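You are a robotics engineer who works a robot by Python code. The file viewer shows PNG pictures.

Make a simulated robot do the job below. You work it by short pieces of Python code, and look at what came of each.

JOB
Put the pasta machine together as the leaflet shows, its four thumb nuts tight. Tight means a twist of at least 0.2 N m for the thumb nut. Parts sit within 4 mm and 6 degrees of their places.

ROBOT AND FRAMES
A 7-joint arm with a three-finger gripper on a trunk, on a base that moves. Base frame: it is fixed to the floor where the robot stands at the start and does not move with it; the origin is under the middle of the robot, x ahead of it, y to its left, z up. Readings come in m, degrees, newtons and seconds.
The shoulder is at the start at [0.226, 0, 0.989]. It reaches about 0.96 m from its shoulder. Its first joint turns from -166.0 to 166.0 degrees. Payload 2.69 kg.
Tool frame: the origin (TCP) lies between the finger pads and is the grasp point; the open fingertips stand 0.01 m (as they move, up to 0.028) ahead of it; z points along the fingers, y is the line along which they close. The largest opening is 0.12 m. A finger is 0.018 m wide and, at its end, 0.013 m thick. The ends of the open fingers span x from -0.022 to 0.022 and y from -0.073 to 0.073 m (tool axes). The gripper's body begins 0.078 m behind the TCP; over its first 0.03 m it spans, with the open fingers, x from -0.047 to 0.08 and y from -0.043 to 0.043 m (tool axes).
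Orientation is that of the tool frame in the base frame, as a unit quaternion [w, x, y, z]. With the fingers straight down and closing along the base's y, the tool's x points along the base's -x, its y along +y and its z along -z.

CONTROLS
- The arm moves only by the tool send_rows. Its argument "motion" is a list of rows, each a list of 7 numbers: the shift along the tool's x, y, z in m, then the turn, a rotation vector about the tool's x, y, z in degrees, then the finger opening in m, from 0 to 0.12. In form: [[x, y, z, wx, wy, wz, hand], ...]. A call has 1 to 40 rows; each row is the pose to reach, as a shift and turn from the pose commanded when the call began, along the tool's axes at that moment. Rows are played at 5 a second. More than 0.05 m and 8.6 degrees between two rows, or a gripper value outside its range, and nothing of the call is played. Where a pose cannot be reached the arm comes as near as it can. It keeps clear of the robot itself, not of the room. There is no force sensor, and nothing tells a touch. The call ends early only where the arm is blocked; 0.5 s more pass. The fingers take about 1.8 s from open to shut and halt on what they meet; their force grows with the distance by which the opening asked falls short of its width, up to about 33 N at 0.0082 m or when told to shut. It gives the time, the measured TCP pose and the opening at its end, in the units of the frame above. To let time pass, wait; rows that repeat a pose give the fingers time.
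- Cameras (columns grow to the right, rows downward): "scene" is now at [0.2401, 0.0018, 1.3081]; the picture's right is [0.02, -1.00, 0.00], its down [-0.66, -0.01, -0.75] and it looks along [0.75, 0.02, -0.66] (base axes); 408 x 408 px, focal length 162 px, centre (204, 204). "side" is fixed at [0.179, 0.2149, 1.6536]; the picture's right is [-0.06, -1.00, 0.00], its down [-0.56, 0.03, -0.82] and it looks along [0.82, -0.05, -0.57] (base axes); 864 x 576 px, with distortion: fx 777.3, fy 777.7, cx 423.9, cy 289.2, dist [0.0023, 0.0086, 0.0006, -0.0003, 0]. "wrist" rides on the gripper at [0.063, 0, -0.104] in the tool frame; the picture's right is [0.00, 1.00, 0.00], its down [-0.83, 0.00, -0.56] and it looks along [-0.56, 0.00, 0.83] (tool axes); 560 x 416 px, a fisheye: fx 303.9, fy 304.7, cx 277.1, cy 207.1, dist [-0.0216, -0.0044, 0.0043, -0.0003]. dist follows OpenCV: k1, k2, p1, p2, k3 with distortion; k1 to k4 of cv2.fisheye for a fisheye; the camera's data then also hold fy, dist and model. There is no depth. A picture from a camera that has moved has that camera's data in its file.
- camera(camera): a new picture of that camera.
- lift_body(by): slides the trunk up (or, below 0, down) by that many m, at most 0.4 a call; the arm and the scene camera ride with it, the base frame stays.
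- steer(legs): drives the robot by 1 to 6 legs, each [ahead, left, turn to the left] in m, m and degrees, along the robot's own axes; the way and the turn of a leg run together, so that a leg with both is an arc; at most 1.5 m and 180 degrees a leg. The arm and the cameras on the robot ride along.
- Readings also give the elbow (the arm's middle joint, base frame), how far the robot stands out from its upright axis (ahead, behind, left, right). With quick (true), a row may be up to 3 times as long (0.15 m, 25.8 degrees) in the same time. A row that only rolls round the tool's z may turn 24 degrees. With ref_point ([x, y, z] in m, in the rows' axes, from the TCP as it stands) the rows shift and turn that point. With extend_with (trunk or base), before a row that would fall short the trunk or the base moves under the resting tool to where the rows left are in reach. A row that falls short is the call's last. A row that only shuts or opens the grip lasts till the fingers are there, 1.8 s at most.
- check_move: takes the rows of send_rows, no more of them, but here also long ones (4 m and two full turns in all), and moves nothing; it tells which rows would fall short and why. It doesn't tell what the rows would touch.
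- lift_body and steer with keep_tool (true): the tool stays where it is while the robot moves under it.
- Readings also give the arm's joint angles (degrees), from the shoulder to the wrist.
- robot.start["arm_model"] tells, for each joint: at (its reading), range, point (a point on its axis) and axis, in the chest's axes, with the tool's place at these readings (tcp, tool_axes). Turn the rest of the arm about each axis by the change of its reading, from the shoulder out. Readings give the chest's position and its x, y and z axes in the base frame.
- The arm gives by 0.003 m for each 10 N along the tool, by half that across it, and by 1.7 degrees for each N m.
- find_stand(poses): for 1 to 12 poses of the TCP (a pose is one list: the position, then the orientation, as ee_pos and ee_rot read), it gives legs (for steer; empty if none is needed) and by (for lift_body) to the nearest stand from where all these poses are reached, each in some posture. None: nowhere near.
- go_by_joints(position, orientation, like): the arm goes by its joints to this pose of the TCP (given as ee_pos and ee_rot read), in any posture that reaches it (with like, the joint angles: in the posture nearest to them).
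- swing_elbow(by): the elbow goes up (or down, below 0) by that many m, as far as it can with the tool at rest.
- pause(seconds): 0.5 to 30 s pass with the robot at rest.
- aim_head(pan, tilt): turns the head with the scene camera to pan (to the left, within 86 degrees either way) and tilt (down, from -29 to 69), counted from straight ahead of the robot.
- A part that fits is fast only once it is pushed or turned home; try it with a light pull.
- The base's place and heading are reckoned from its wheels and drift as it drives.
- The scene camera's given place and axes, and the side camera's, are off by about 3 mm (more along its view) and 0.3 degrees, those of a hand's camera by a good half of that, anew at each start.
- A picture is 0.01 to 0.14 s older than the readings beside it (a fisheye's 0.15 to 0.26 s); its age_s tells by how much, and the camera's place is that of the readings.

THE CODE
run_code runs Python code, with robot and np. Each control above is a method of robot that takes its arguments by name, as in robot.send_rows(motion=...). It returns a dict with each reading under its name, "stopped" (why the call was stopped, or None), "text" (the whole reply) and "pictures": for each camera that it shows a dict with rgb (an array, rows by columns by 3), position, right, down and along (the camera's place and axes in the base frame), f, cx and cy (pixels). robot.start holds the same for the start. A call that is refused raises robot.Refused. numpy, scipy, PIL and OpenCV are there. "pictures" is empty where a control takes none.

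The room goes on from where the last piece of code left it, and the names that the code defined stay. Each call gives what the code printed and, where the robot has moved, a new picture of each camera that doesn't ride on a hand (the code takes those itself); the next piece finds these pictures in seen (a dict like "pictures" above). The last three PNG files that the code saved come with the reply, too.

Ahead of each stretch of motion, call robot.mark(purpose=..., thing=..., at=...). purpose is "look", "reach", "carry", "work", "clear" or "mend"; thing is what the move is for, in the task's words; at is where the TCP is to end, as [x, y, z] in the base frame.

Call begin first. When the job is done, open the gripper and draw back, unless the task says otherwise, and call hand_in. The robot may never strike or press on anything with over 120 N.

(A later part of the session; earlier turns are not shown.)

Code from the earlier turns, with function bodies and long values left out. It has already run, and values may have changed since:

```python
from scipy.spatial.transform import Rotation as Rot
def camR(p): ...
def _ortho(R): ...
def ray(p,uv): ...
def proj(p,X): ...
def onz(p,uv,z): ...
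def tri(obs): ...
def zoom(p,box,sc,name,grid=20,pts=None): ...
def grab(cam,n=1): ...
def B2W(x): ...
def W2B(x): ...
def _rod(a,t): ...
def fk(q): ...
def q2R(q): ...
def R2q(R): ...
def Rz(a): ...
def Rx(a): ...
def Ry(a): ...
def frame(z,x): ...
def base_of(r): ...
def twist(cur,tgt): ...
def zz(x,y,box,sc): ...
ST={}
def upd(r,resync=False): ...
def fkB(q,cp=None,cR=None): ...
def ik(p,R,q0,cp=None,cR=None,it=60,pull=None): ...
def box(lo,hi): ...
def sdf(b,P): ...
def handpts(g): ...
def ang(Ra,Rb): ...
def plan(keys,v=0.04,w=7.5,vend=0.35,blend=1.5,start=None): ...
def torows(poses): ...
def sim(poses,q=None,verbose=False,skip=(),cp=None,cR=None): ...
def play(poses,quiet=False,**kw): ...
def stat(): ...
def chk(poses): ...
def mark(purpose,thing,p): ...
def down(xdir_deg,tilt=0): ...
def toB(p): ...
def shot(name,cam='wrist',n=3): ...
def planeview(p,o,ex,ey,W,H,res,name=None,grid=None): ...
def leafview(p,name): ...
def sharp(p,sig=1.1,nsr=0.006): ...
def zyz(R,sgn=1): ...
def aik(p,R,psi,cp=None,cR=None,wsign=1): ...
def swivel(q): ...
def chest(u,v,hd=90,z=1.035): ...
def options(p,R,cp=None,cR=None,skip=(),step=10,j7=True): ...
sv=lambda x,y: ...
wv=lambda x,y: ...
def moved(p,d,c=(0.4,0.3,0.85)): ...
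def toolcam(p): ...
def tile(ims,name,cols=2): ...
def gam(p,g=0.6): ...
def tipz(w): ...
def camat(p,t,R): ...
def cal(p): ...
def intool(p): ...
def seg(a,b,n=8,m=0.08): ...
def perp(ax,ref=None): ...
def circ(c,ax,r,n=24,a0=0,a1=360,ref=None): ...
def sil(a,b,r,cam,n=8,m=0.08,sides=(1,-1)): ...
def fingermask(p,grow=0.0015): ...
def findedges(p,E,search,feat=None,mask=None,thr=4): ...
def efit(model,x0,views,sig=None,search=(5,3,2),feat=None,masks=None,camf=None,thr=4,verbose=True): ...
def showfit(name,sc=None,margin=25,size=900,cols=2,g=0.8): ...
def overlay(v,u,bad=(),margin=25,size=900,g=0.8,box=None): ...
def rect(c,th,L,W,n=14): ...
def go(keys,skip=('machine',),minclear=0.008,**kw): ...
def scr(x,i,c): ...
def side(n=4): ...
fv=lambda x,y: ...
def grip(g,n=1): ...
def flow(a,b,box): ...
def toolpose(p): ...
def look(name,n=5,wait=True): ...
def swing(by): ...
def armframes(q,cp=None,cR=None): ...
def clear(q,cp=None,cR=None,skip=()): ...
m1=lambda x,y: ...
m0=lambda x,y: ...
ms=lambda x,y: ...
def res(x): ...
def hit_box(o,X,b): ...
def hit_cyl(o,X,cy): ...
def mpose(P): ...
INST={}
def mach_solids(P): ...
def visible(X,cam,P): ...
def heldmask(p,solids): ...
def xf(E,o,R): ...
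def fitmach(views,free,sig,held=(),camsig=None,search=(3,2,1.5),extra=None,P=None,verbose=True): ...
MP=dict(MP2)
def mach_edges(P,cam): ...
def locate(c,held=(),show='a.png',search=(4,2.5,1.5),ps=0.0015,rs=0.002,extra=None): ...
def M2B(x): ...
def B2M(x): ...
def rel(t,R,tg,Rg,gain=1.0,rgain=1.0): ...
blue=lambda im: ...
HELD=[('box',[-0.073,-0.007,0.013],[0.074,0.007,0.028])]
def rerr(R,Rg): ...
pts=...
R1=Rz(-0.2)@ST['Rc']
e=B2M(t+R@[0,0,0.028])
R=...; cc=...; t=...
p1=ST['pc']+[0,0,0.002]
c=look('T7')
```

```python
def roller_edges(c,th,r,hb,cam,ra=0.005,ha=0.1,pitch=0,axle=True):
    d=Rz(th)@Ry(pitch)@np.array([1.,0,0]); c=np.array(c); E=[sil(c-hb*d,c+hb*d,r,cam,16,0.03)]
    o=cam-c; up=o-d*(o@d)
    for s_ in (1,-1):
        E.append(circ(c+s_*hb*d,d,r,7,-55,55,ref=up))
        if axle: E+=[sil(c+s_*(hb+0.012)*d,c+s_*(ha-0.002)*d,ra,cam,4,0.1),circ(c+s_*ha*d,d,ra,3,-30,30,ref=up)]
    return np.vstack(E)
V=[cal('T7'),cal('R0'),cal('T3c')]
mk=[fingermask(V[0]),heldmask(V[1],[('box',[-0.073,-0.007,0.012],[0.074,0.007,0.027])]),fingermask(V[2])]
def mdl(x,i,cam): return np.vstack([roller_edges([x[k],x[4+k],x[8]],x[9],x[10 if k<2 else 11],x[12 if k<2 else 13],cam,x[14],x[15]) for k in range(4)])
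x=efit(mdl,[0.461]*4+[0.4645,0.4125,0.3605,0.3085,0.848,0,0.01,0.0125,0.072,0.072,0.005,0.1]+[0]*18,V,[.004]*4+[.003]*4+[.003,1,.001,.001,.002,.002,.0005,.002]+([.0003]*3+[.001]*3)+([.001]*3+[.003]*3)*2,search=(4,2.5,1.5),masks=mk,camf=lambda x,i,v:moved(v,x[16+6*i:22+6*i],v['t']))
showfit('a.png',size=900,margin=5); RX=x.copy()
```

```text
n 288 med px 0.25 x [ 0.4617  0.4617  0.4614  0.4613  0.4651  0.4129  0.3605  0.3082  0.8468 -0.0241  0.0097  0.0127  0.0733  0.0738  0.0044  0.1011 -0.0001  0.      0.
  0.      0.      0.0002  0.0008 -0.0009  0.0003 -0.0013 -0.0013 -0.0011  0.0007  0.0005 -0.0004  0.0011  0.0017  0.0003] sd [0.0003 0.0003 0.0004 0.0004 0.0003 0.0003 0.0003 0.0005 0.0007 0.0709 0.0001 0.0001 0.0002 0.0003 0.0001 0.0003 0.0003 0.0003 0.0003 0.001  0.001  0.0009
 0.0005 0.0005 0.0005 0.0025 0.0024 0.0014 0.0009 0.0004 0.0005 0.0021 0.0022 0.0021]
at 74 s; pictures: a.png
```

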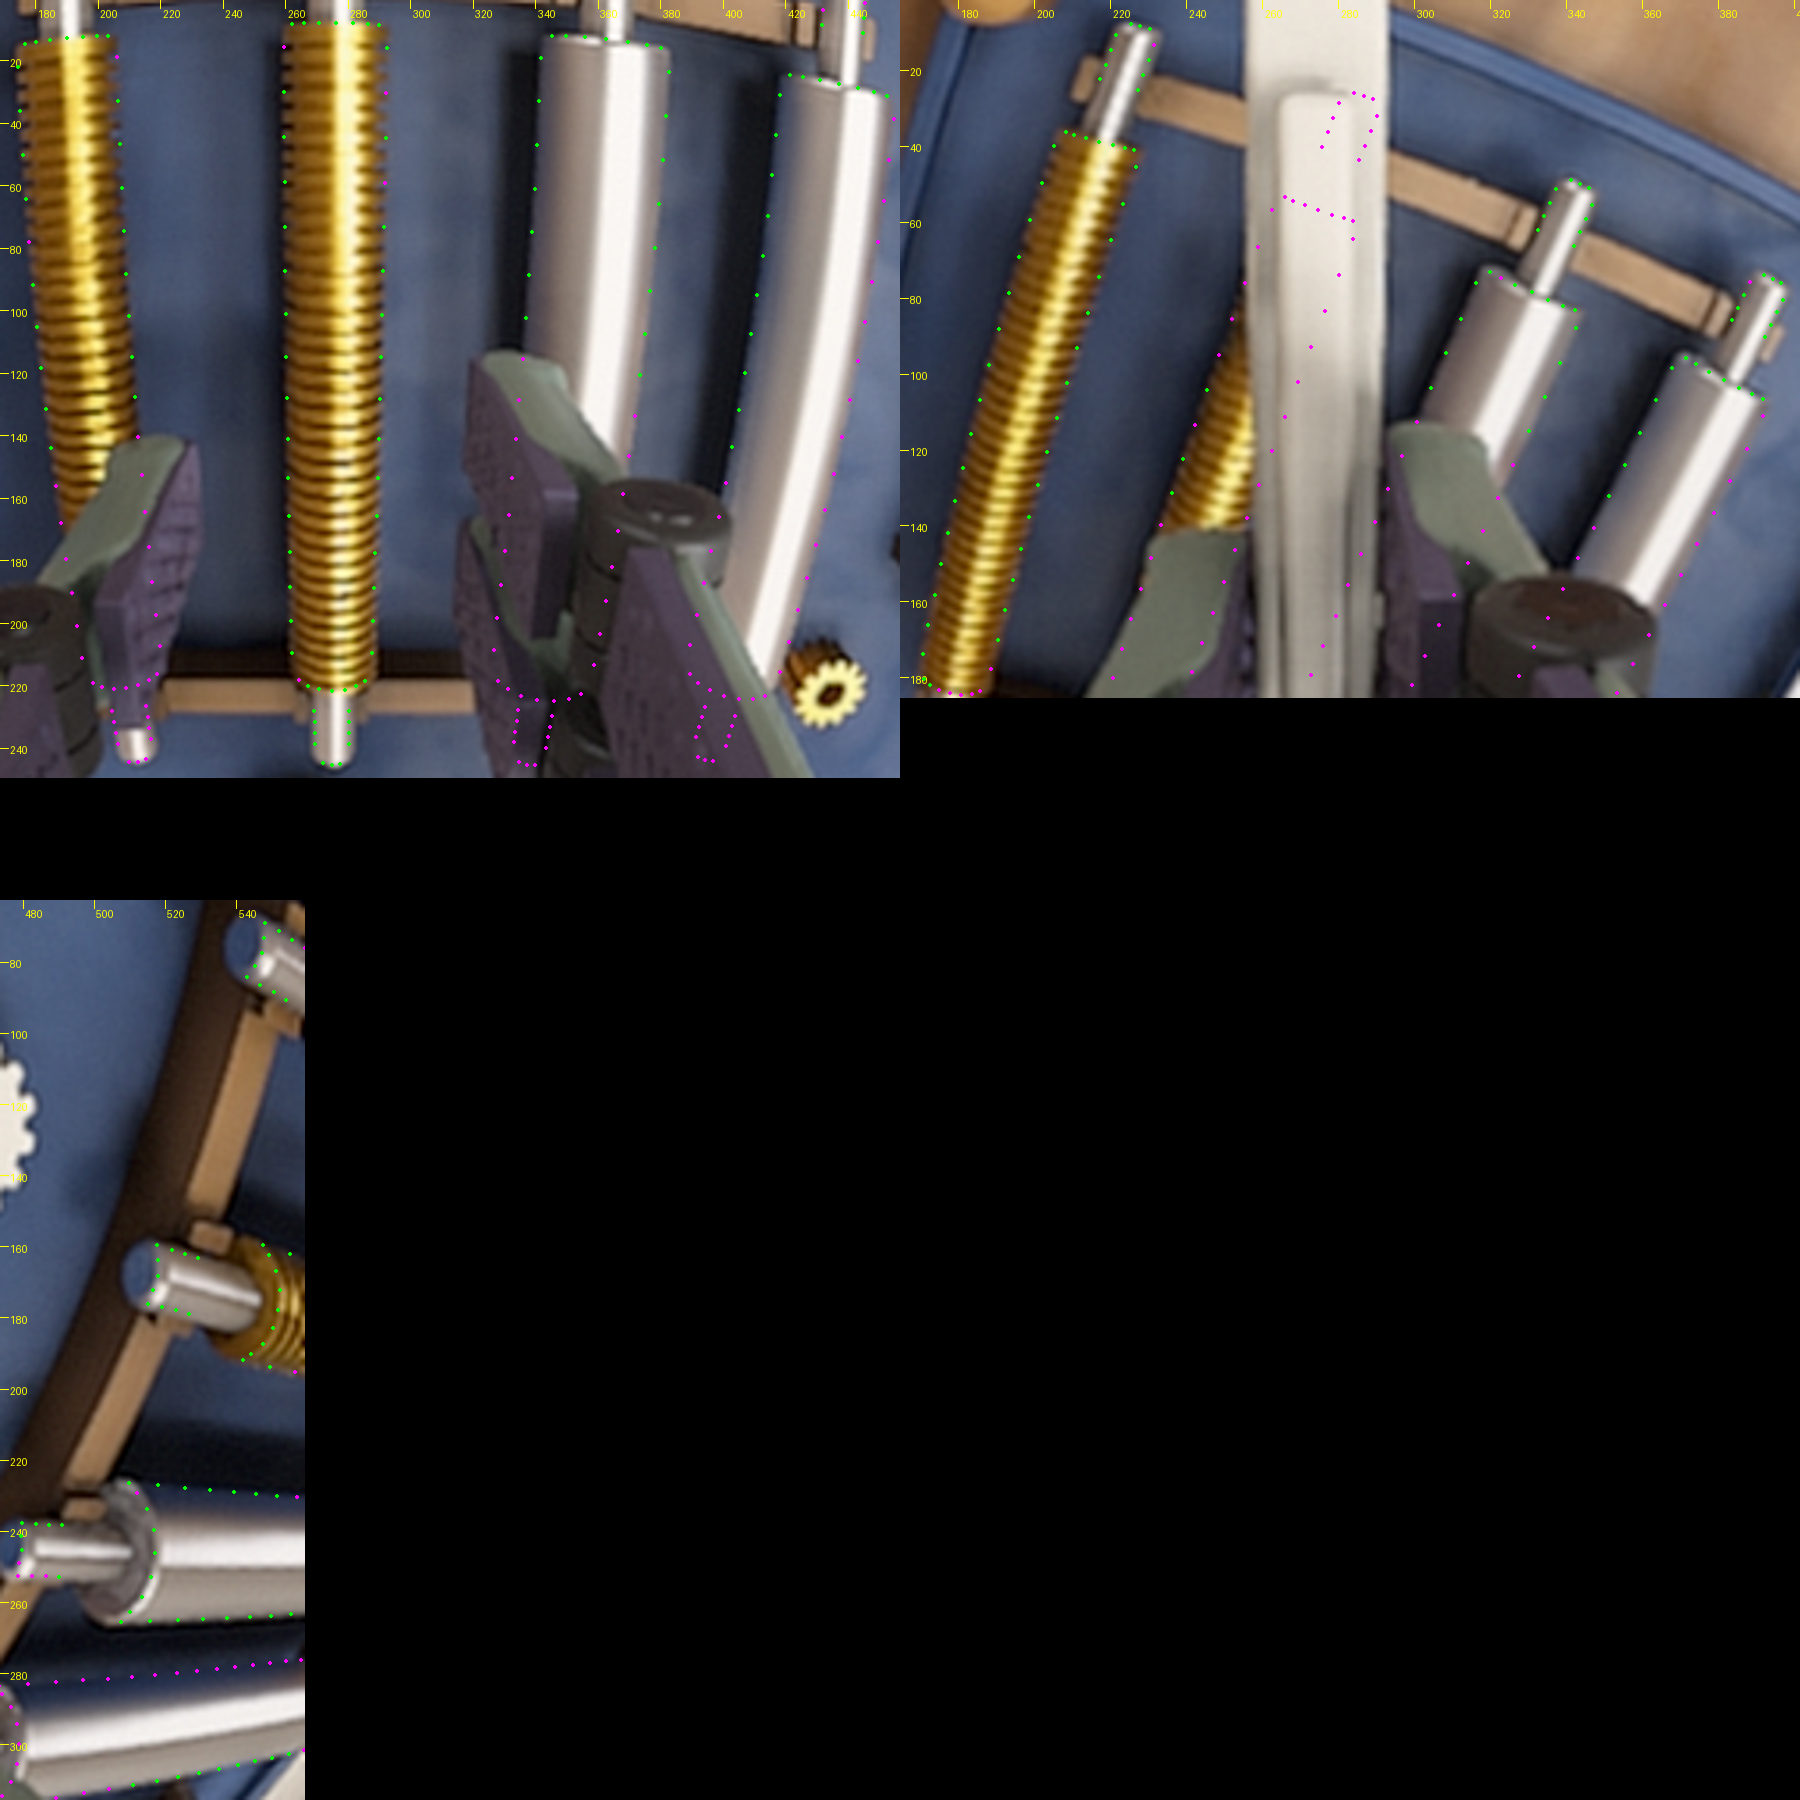

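```python
def held_roller(name,r,z0,x0=-0.008,show='a.png'):
    ci=intool(name)
    def mdl(x,i,cam):
        d=Rz(x[3])@Ry(x[4])@np.array([1.,0,0]); c_=np.array(x[:3]); o=cam-c_; up=o-d*(o@d)
        return np.vstack([sil(c_+0.04*d,c_+0.07*d,r,cam,8,0.03),sil(c_-0.07*d,c_-0.045*d,r,cam,6,0.03)]+[circ(c_+s_*0.0735*d,d,r-0.0003,9,-55,55,ref=up) for s_ in (1,-1)]+[circ(c_-0.101*d,d,0.0046,3,-30,30,ref=up)])
    x=efit(mdl,[x0,0,z0,0,0],[ci],[.003,.0003,.002,.2,.5],search=(5,3,2),masks=[None])
    if show: showfit(show,margin=30)
    return x
c=cal('T7')
mark('reach','cutter',[0.4697,0.4129,0.8684])
p1,R1=rel(c['t'],c['Rt'],[0.4697,0.4129,0.8684],down(0))
go([(p1+[0,0,0.025],R1,0.036),(p1,R1,0.032,0.6)],v=0.025,blend=1.0); grip(0.0)
c=look('T8',wait=False); hx=held_roller('T8',0.0098,0.0215)
```

```text
rows 6 clear (0.092, 'upper-cover', 4) | t 76.0 p [0.469  0.4129 0.8688] err mm [-0.7  0.3 -0.4] deg [ 0.35 -0.01  0.  ] w 0.0329 q [-58.9  97.9  87.5  93.1  82.2  91.7  55.5] elbow [0.293 0.094 1.085] chest z 1.036
t 77.0 p [0.4689 0.4129 0.8688] err mm [-0.8  0.3 -0.4] deg [ 0.35 -0.01  0.  ] w 0.0197 q [-58.9  97.9  87.5  93.1  82.2  91.7  55.6] elbow [0.292 0.093 1.086] chest z 1.036
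T8 tool [0.4696 0.4137 0.8691] vs cmd mm [-0.1  1.  -0.1] deg [ 0.49  0.19 -0.1 ] w 0.0197
n 45 med px 0.21 x [-0.0084 -0.0001  0.0226 -0.051  -0.5368] sd [0.0001 0.0001 0.0003 0.0546 0.231 ]
at 77 s; pictures: scene, side, a.png
```

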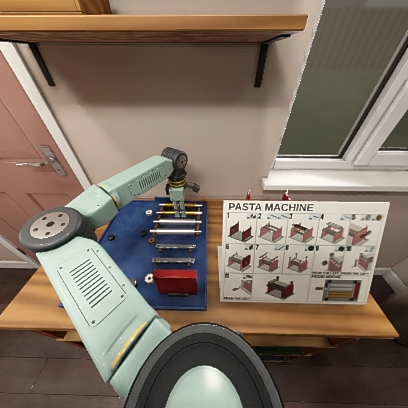

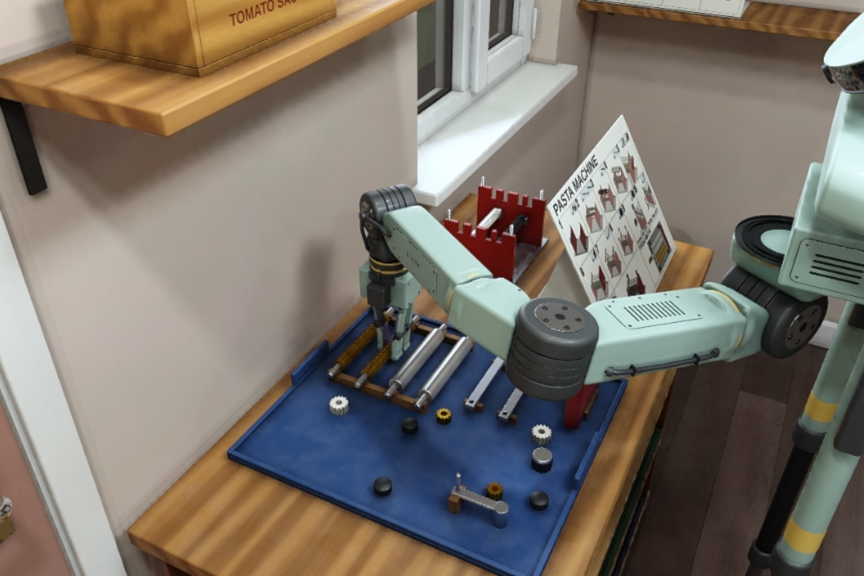

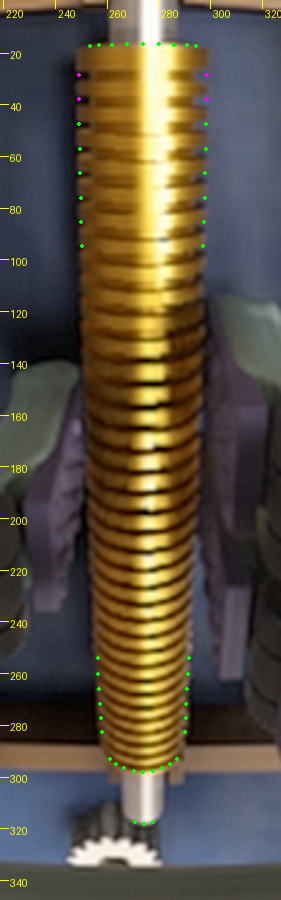

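```python
def rheld(hx,r): return [('cyl',[hx[0]-0.0735,0,hx[2]],[hx[0]+0.0735,0,hx[2]],r),('cyl',[hx[0]-0.101,0,hx[2]],[hx[0]+0.101,0,hx[2]],0.005)]
def carry_roller(slot,hx,r,name,thing):
    tg=M2B([-hx[0],MP[slot],r+0.004+hx[2]])-np.array([-0.0009,0.002,-0.0005]); Rg=Rx(-0.2)@down(MP['yaw'])
    mark('carry',thing,M2B([-hx[0],MP[slot],-0.016+hx[2]]))
    p0=ST['pc']
    ok=go([(p0+[0,0,0.05],None,None,0.7),([0.58,(p0[1]+tg[1])/2+0.01,1.005],Rg,None),([tg[0]-0.012,tg[1],1.005],Rg,None),(tg,Rg,None,0.35)],blend=1.3)
    print('psi',swivel(ST['q']))
    c=look(name); hx=held_roller(name,r-0.0002,hx[2],hx[0],show=None); t,R=locate(c,rheld(hx,r)); return t,R,hx
def rstate(t,R,hx):
    d=R@Rz(hx[3])@Ry(hx[4])@np.array([1.,0,0]); c_=t+R@np.array(hx[:3]); a,b=B2M(c_-0.078*d),B2M(c_+0.078*d); print('roller ends in frame',a.round(4),b.round(4),'centre',((a+b)/2).round(4)); return a,b
t,R,hx=carry_roller('s4',hx,0.01,'M13','cutter'); a,b=rstate(t,R,hx)
```

```text
rows 17 clear (0.052, 'fore-leaf', 15) | t 80.7 p [0.847  0.3481 0.9718] err mm [0.1 1.6 0.5] deg [0.2  0.   0.05] w 0.0197 q [-17.5 111.   85.8  88.9  69.   94.3  17.1] elbow [0.514 0.211 1.168] chest z 1.036
psi 77.75761666501877
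M13 tool [0.8465 0.3479 0.9715] vs cmd mm [-0.4  1.4  0.2] deg [0.16 0.1  0.02] w 0.0197
n 43 med px 0.35 x [-0.0084 -0.0002  0.0231 -0.0138 -0.8165] sd [0.0001 0.0001 0.0003 0.0554 0.2544]
locate: n 79 corr mm [-0.4  0.3  0.1] deg [ 0.14 -0.05 -0.1 ] tool in frame [ 0.0086 -0.0407  0.0374]
roller ends in frame [-0.0779 -0.0403  0.0155] [ 0.0781 -0.0405  0.0131] centre [ 0.0001 -0.0404  0.0143]
at 81 s; pictures: scene, side, a.png
```

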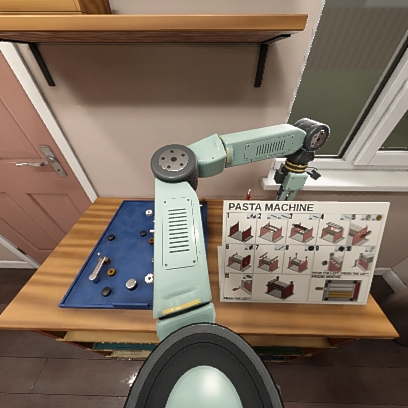

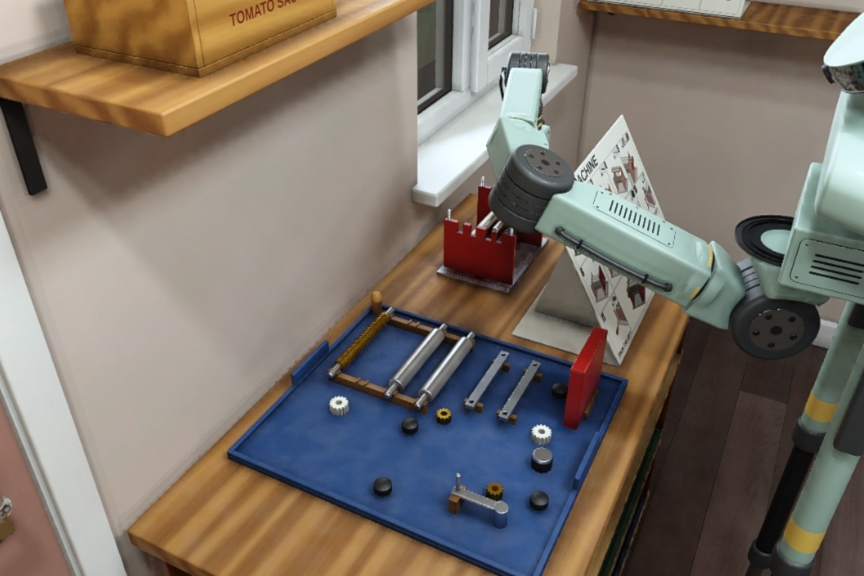

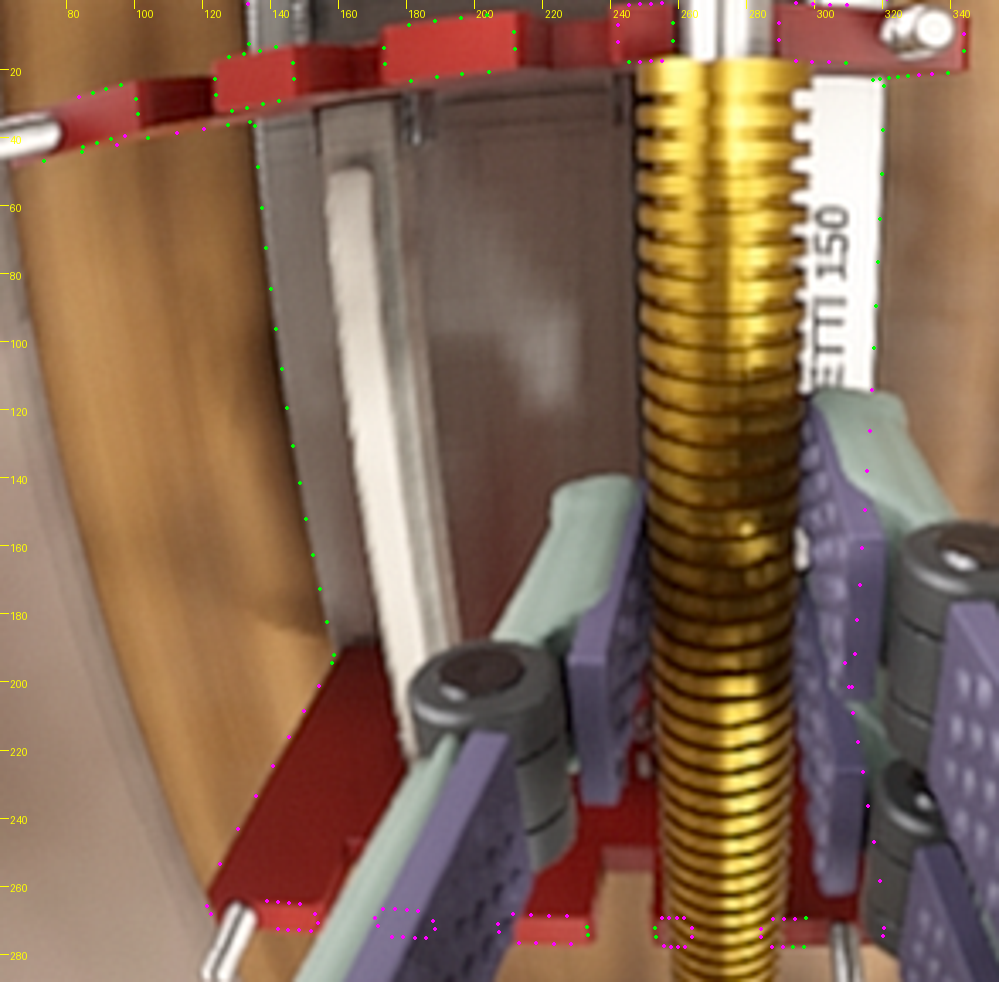

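```python
def line(p1,n,R1=None,g=None,quiet=False):
    p0,R0_,g0=ST['pc'],ST['Rc'],ST['g']; R1=R0_ if R1 is None else R1; g=g0 if g is None else g
    rv=Rot.from_matrix(R0_.T@R1).as_rotvec()
    return play([(p0+(np.array(p1)-p0)*f,R0_@Rot.from_rotvec(rv*f).as_matrix(),g0+(g-g0)*f) for f in np.arange(1,n+1)/n],quiet=quiet)
def lag(): return ST['p']-ST['pc']
def lower_roller(slot,a,b,zend,dv=-0.0008):
    cen=(a+b)/2; yaw=np.degrees(np.arctan2(b[1]-a[1],b[0]-a[0]))
    p1=ST['pc']+[-cen[0],MP[slot]-cen[1]+dv,0]; R1=Rz(-yaw*0.7)@ST['Rc']; l0=lag()[2]
    z1=max(0.002,zend)
    play([(p1+[0,0,f*(z1-cen[2])],R1,0.0) for f in (0.1,0.4,0.75,1)])
    if lag()[2]-l0>0.0028: print('BLOCKED at the top'); return False
    if zend<z1: line(p1+[0,0,zend-cen[2]],4)
    return True
ok=lower_roller('s4',a,b,-0.0168)
c=look('M14'); hx=held_roller('M14',0.0098,hx[2],hx[0],show=None); t,R=locate(c,rheld(hx,0.01)); a,b=rstate(t,R,hx)
```

```text
t 82.3 p [0.8473 0.3465 0.9594] err mm [0.4 0.8 0.4] deg [ 0.12 -0.14  0.01] w 0.0197 q [-17.7 110.2  86.5  89.9  69.7  93.2  16.6] elbow [0.514 0.216 1.163] chest z 1.036
t 83.6 p [0.846  0.3469 0.94  ] err mm [-0.9  1.2 -0.2] deg [0.2  0.   0.01] w 0.0197 q [-18.  108.9  87.8  91.2  71.   91.7  16.1] elbow [0.51  0.215 1.154] chest z 1.036
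M14 tool [0.8463 0.3473 0.94  ] vs cmd mm [-0.5  1.7 -0.2] deg [ 0.18  0.02 -0.2 ] w 0.0197
n 43 med px 0.24 x [-0.0084 -0.0002  0.0227 -0.2034 -0.6433] sd [0.0001 0.0001 0.0003 0.0547 0.249 ]
locate: n 94 corr mm [-0.5  0.8 -0. ] deg [ 0.16 -0.    0.13] tool in frame [ 0.0082 -0.0408  0.0058]
roller ends in frame [-0.0781 -0.0408 -0.016 ] [ 0.0778 -0.0404 -0.0178] centre [-0.0002 -0.0406 -0.0169]
at 84 s; pictures: scene, side, a.png
```

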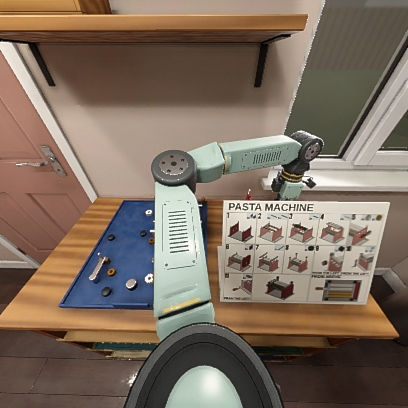

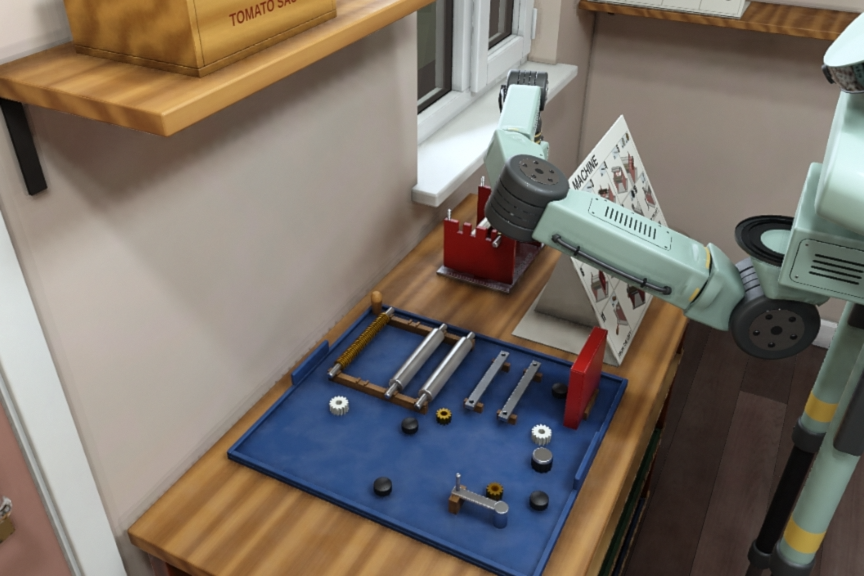

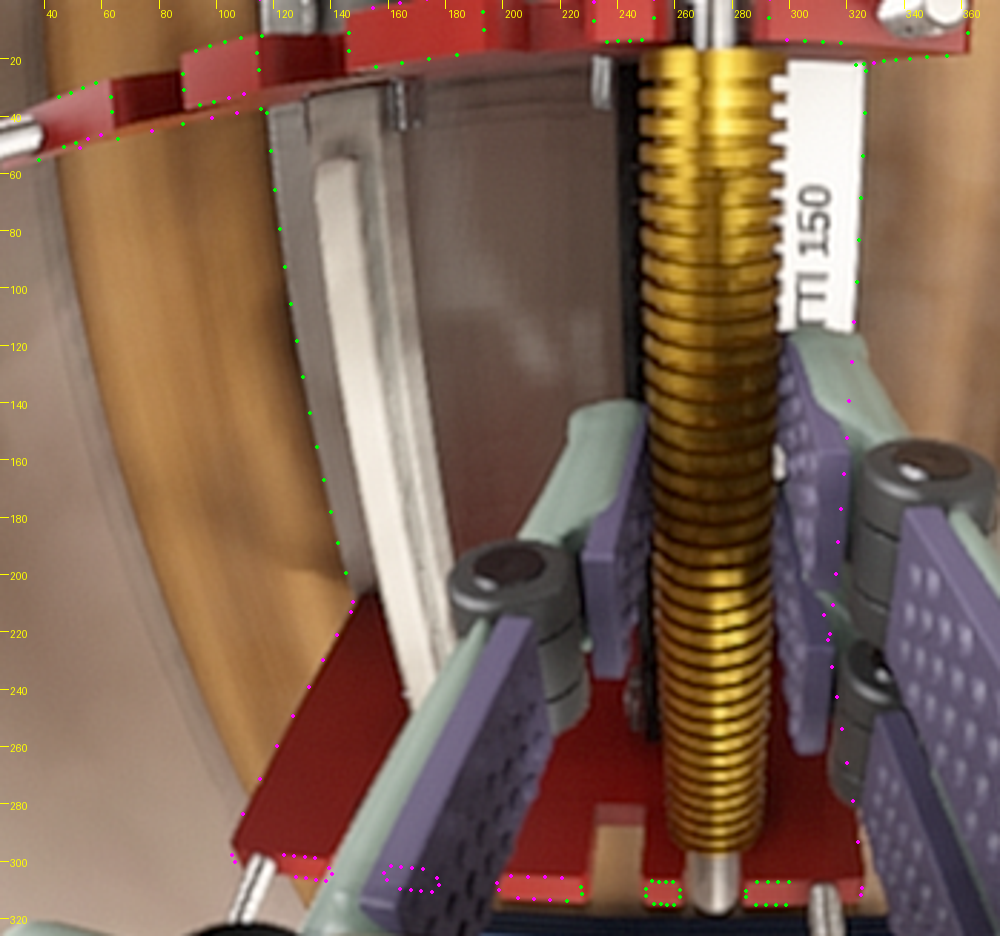

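```python
def add_roller(slot,r): INST[slot]=[('cyl',[-0.0735,MP[slot],-0.017],[0.0735,MP[slot],-0.017],r),('cyl',[-0.101,MP[slot],-0.017],[0.101,MP[slot],-0.017],0.005)]
def fetch_roller(v,r,name,thing,depth,g=0.038):
    mark('reach',thing,[0.4697,v,0.8468-depth+0.0277])
    p0=ST['pc']
    go([([p0[0],p0[1],0.985],None,g,0.8),([p0[0]-0.04,p0[1]+0.005,0.998],down(0),None),([0.62,(p0[1]+v)/2+0.02,0.995],None,None),([0.472,v,0.95],None,None),([0.4697,v,0.912],None,None,0.6)],blend=1.2)
    c=look(name)
    x=efit(lambda x,i,cam:roller_edges([x[0],x[1],0.8468],x[2],r,0.0735,cam,axle=False),[0.4616,v,0],[c],[.004,.004,1],search=(6,3,2)); showfit('a.png',margin=60)
    return c,x
def take_roller(c,x,r,depth,name,thing):
    tg=[x[0]+0.008,x[1],0.8468-depth+0.0277]; mark('reach',thing,tg)
    p1,R1=rel(c['t'],c['Rt'],tg,down(x[2]),rgain=0.5)
    go([(p1+[0,0,0.02],R1,None),(p1,R1,2*r+0.011,0.6)],v=0.022,blend=1.0); grip(0.0)
    c=look(name,wait=False); return held_roller(name,r-0.0002,0.0277-depth,show=None)
mark('clear','cutter',[0.846,0.347,0.99])
line(ST['pc']+[0,0,-0.0005],1,g=0.032,quiet=True); add_roller('s4',0.01)
c,x=fetch_roller(0.4651,0.0098,'T9','cutter',0.0045)
```

```text
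rows 16 clear (0.039, 'fore-leaf', 0) | t 88.3 p [0.4695 0.4649 0.9127] err mm [-0.2 -0.2  0.7] deg [-0.08 -0.14  0.02] w 0.0375 q [-50.2 101.3  87.1  77.2  79.5  95.3  62.3] elbow [0.335 0.133 1.107] chest z 1.036
T9 tool [0.4695 0.4666 0.9126] vs cmd mm [-0.2  1.5  0.6] deg [0.04 0.02 0.01] w 0.0375
n 44 med px 0.28 x [0.461  0.4648 0.3652] sd [0.0001 0.0001 0.0761]
at 89 s; pictures: scene, side, a.png
```

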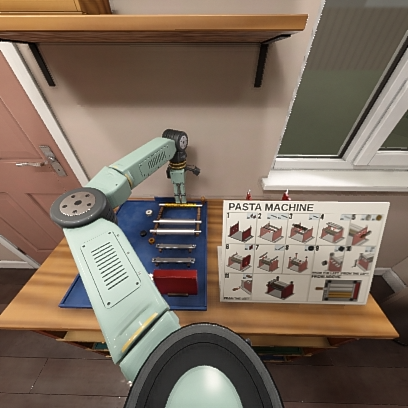

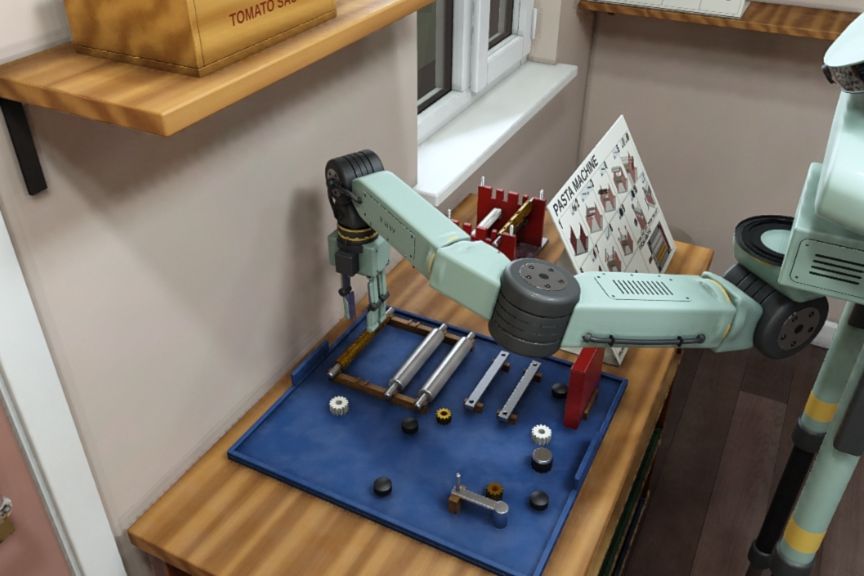

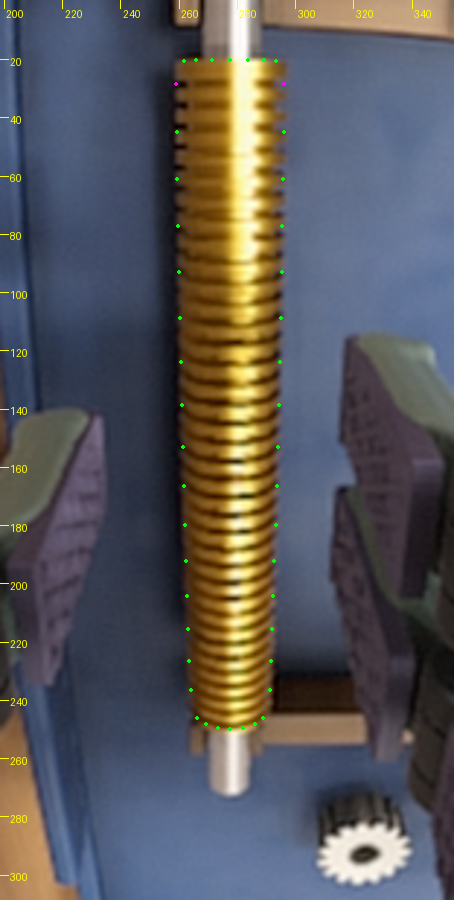

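```python
hx=take_roller(c,x,0.01,0.0045,'T10','cutter')
if abs(ST['w']-0.0197)<0.001:
    t,R,hx=carry_roller('s3',hx,0.01,'M15','cutter'); a,b=rstate(t,R,hx)
```

```text
rows 5 clear (0.05, 'wrist-wall', 0) | t 90.1 p [0.468  0.4665 0.8695] err mm [-1.2  3.2  0.1] deg [-0.01  0.12 -0.16] w 0.0312 q [-50.8  98.2  89.7  79.2  82.   92.   61.5] elbow [0.326 0.132 1.09 ] chest z 1.036
t 91.1 p [0.4681 0.4663 0.8695] err mm [-1.1  3.   0.1] deg [ 0.46  0.13 -0.27] w 0.0198 q [-51.2  98.2  89.6  79.8  82.2  91.6  61.2] elbow [0.327 0.131 1.085] chest z 1.036
T10 tool [0.4688 0.4671 0.8687] vs cmd mm [-0.5  3.8 -0.7] deg [ 0.43  0.09 -0.34] w 0.0198
n 40 med px 0.25 x [-0.0076  0.      0.0221 -0.2183 -0.4073] sd [0.0001 0.0001 0.0004 0.058  0.2744]
rows 18 clear (0.049, 'fore-leaf', 16) | t 95.2 p [0.8447 0.3679 0.9713] err mm [-1.5  0.8  0.5] deg [ 0.12 -0.14  0.16] w 0.0198 q [-16.4 110.3  86.5  84.8  69.9  94.9  20. ] elbow [0.52  0.216 1.162] chest z 1.036
psi 78.43704250407818
M15 tool [0.8448 0.3692 0.9715] vs cmd mm [-1.3  2.1  0.8] deg [ 0.19 -0.08 -0.03] w 0.0198
n 44 med px 0.3 x [-0.0076  0.0009  0.0221  0.6364 -0.466 ] sd [0.0001 0.0001 0.0003 0.0524 0.2617]
locate: n 73 corr mm [ 0.   0.  -0.2] deg [-0.07  0.02 -0.  ] tool in frame [ 0.0072 -0.0197  0.0371]
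roller ends in frame [-0.0783 -0.0197  0.0156] [ 0.0776 -0.0215  0.0145] centre [-0.0004 -0.0206  0.015 ]
at 96 s; pictures: scene, side, a.png
```

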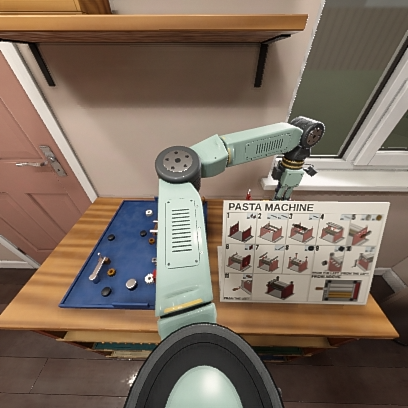

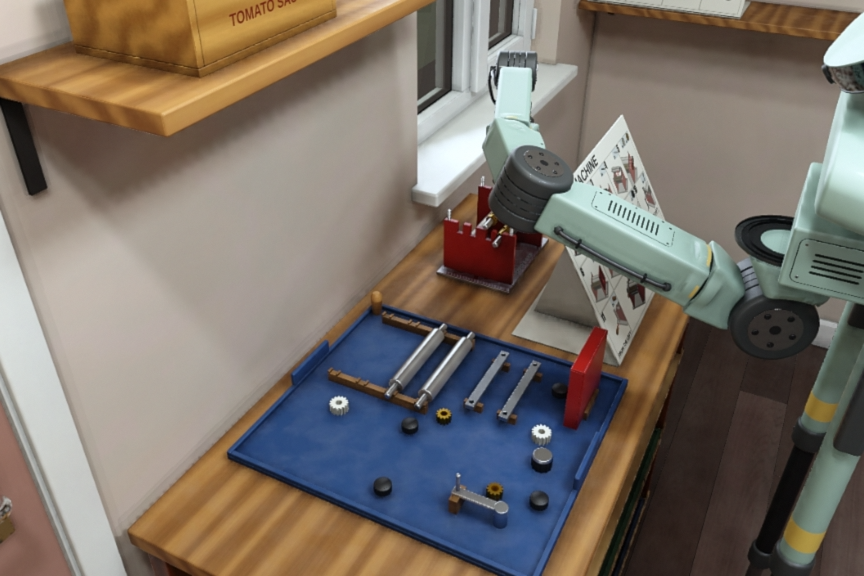

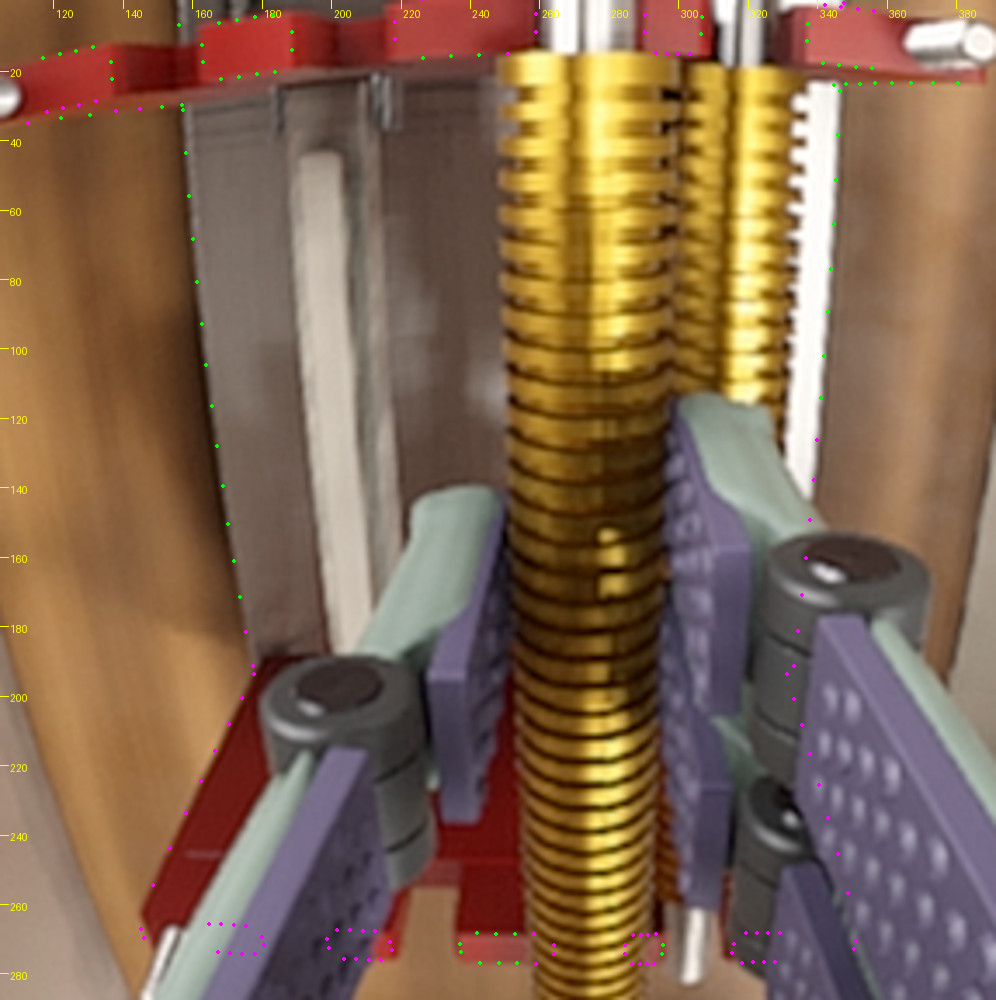

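```python
hx[1]=0;hx[3]=-0.1; a,b=rstate(t,R,hx)
ok=lower_roller('s3',a,b,-0.0005,dv=-0.0004)
c=look('M16'); t,R=locate(c,rheld(hx,0.01),show=None); a,b=rstate(t,R,hx)
if ok and abs(a[1]-MP['s3'])<0.0015 and abs(b[1]-MP['s3'])<0.0015:
    mark('clear','cutter',[0.845,0.369,0.99])
    play([(ST['pc'],ST['Rc'],0.028)],quiet=True); add_roller('s3',0.01)
    c=look('M17'); zoom(gam(sharp(c,1.0,0.015),0.8),(120,0,440,340),3,'a.png',10)
    S7=side(3); zoom(S7,(425,165,565,305),6,'b.png',10)
```

```text
roller ends in frame [-0.0783 -0.0198  0.0156] [ 0.0776 -0.0196  0.0145] centre [-0.0004 -0.0197  0.015 ]
t 96.9 p [0.8464 0.3675 0.9585] err mm [-0.1  0.9  0.8] deg [ 0.12 -0.14  0.21] w 0.0198 q [-16.5 109.4  87.3  85.7  70.7  93.9  19.6] elbow [0.518 0.215 1.157] chest z 1.036
t 97.9 p [0.8453 0.3688 0.957 ] err mm [-1.1  2.1  1.8] deg [ 0.12 -0.14  0.1 ] w 0.0198 q [-16.4 109.3  87.4  85.6  70.8  93.9  19.6] elbow [0.521 0.218 1.156] chest z 1.036
M16 tool [0.8453 0.369  0.9567] vs cmd mm [-1.2  2.3  1.5] deg [ 0.04  0.01 -0.11] w 0.0198
locate: n 74 corr mm [ 0.2 -0.  -0. ] deg [-0.03 -0.    0.07] tool in frame [ 0.0079 -0.02    0.0226]
roller ends in frame [-0.0777 -0.02    0.0011] [ 0.0783 -0.02   -0.0002] centre [ 0.0003 -0.02    0.0005]
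M17 tool [0.8466 0.3684 0.9578] vs cmd mm [0.1 1.8 2.6] deg [0.05 0.02 0.06] w 0.0277
at 100 s; pictures: scene, side, a.png, b.png
```

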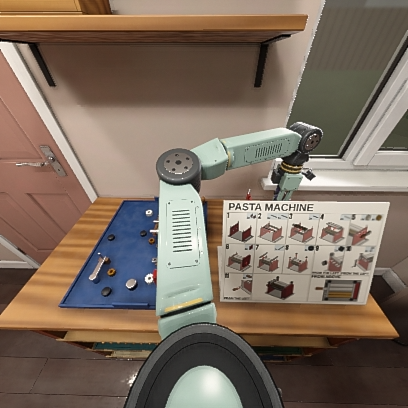

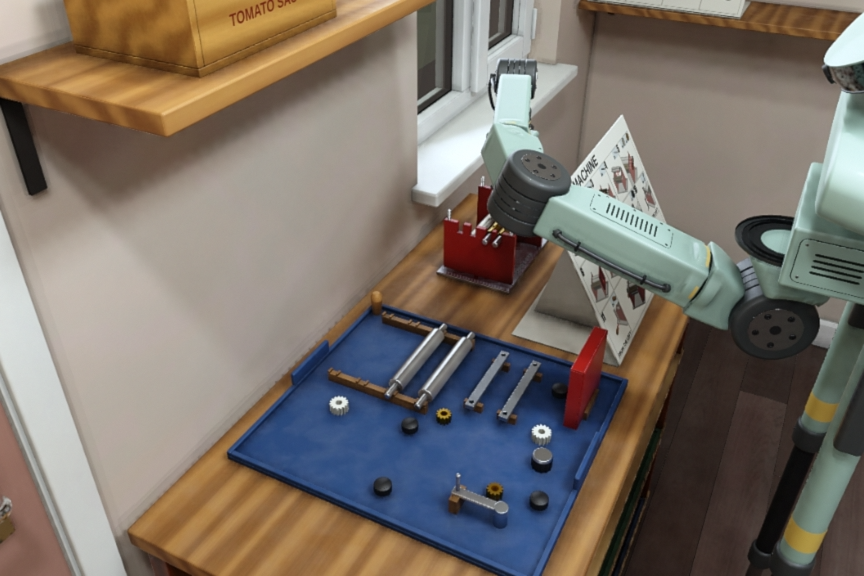

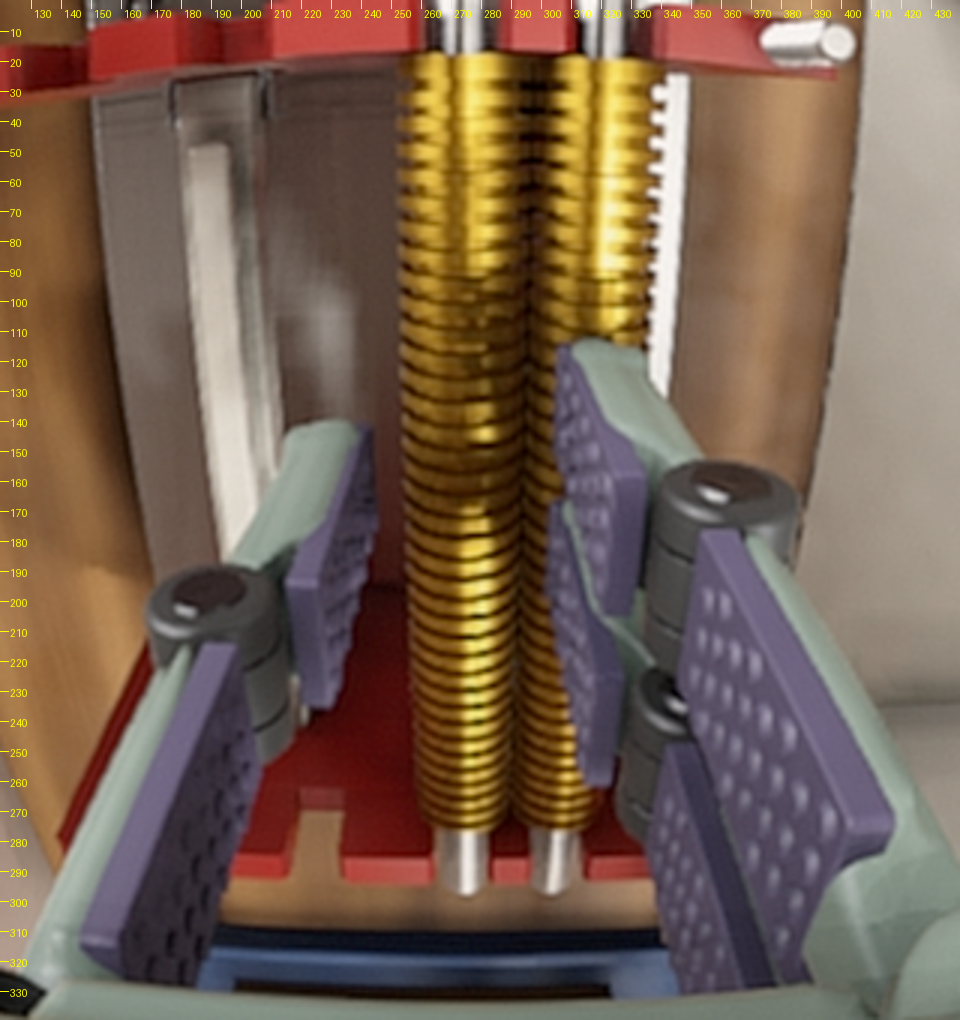

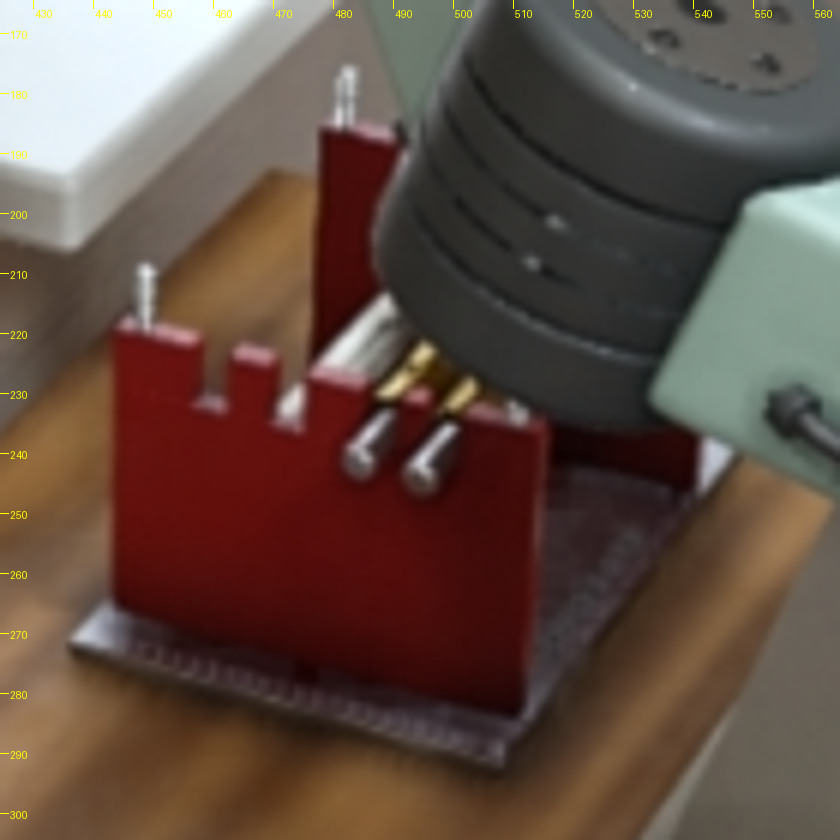

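```python
c,x=fetch_roller(0.3605,0.0126,'T11','roller',0.006,g=0.042)
if abs(x[0]-0.4614)<0.003 and abs(x[1]-0.3605)<0.003 and efit.last[3][0][2].sum()>25:
    hx=take_roller(c,x,0.0127,0.006,'T12','roller'); showfit('a.png',margin=30)
```

```text
rows 15 clear (0.043, 'fore-leaf', 0) | t 102.9 p [0.4697 0.3612 0.9098] err mm [ 0.   0.7 -2.2] deg [-0.03  0.11  0.02] w 0.0425 q [-65.6 100.9  82.6 102.6  77.8  94.6  51.7] elbow [0.276 0.059 1.11 ] chest z 1.036
T11 tool [0.4695 0.3621 0.9095] vs cmd mm [-0.2  1.6 -2.5] deg [ 0.24  0.2  -0.04] w 0.0425
n 46 med px 0.13 x [0.4612 0.3607 0.0256] sd [0.0001 0.     0.0593]
rows 5 clear (0.11, 'upper-cover', 3) | t 105.1 p [0.4698 0.36   0.8705] err mm [ 0.4  1.  -0.5] deg [ 0.12  0.1  -0.01] w 0.0405 q [-65.9  98.2  86.  104.4  81.1  91.7  51.1] elbow [0.272 0.061 1.09 ] chest z 1.036
t 105.9 p [0.4697 0.36   0.8703] err mm [ 0.3  0.9 -0.7] deg [ 0.12  0.1  -0.01] w 0.0243 q [-65.9  98.2  86.1 104.3  81.1  91.7  51.1] elbow [0.271 0.06  1.085] chest z 1.036
T12 tool [0.47   0.3611 0.8705] vs cmd mm [ 0.6  2.1 -0.5] deg [ 0.3   0.07 -0.15] w 0.0243
n 49 med px 0.19 x [-0.0087 -0.      0.0225 -0.0402  0.265 ] sd [0.0001 0.     0.0002 0.043  0.164 ]
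at 106 s; pictures: scene, side, a.png
```

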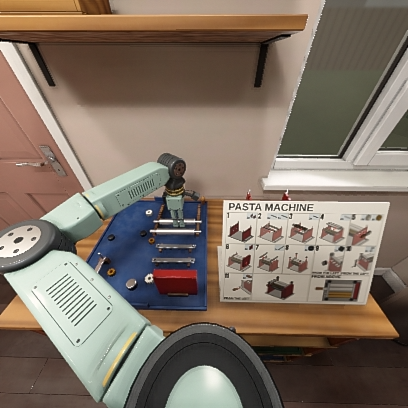

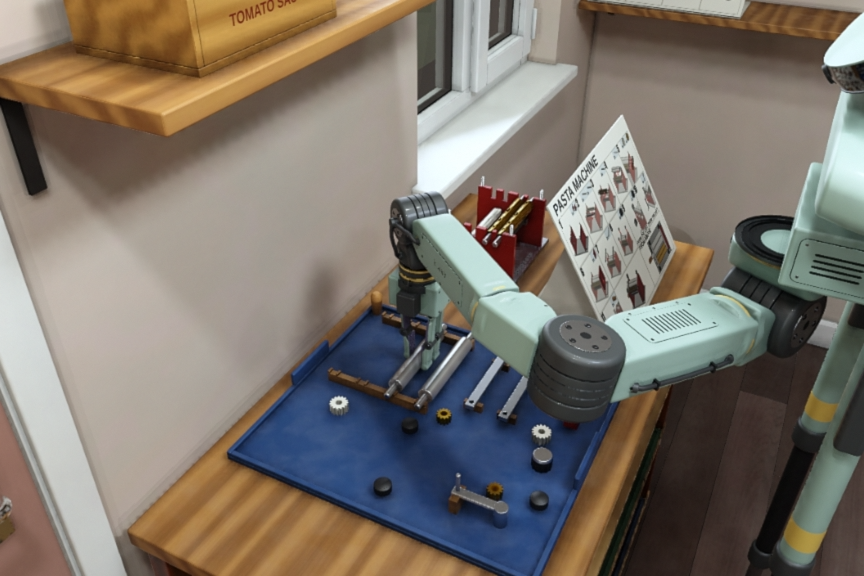

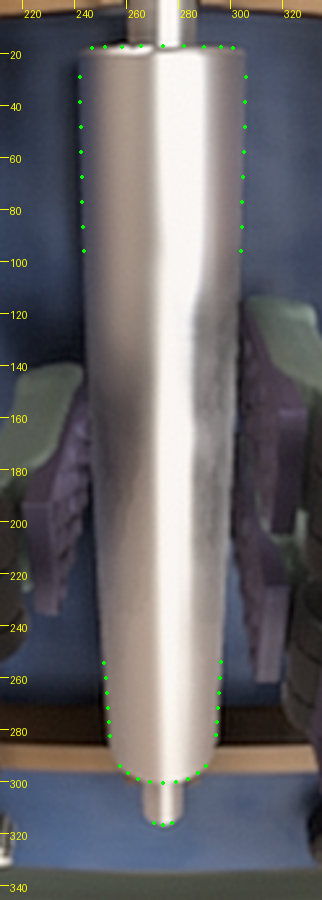

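```python
t,R,hx=carry_roller('s1',hx,0.0127,'M18','roller'); a,b=rstate(t,R,hx)
```

```text
rows 17 clear (0.03, 'elbow-leaf', 16) | t 109.7 p [0.8454 0.4261 0.9739] err mm [-1.8  1.2  0.1] deg [0.31 0.03 0.05] w 0.0243 q [-10.7 108.5  88.5  70.   73.   97.5  29.3] elbow [0.556 0.224 1.152] chest z 1.036
psi 80.33051945204143
M18 tool [0.8461 0.4275 0.9727] vs cmd mm [-1.1  2.6 -1.2] deg [ 0.42  0.07 -0.15] w 0.0243
n 47 med px 0.24 x [-0.0087 -0.0001  0.0226 -0.1009  0.0775] sd [0.0001 0.     0.0002 0.0419 0.1735]
locate: n 64 corr mm [ 0.5  0.3 -0.3] deg [-0.22  0.02  0.11] tool in frame [0.0089 0.0389 0.0383]
roller ends in frame [-0.0779  0.0389  0.0156] [0.0781 0.0391 0.0156] centre [0.0001 0.039  0.0156]
at 110 s; pictures: scene, side, a.png
```

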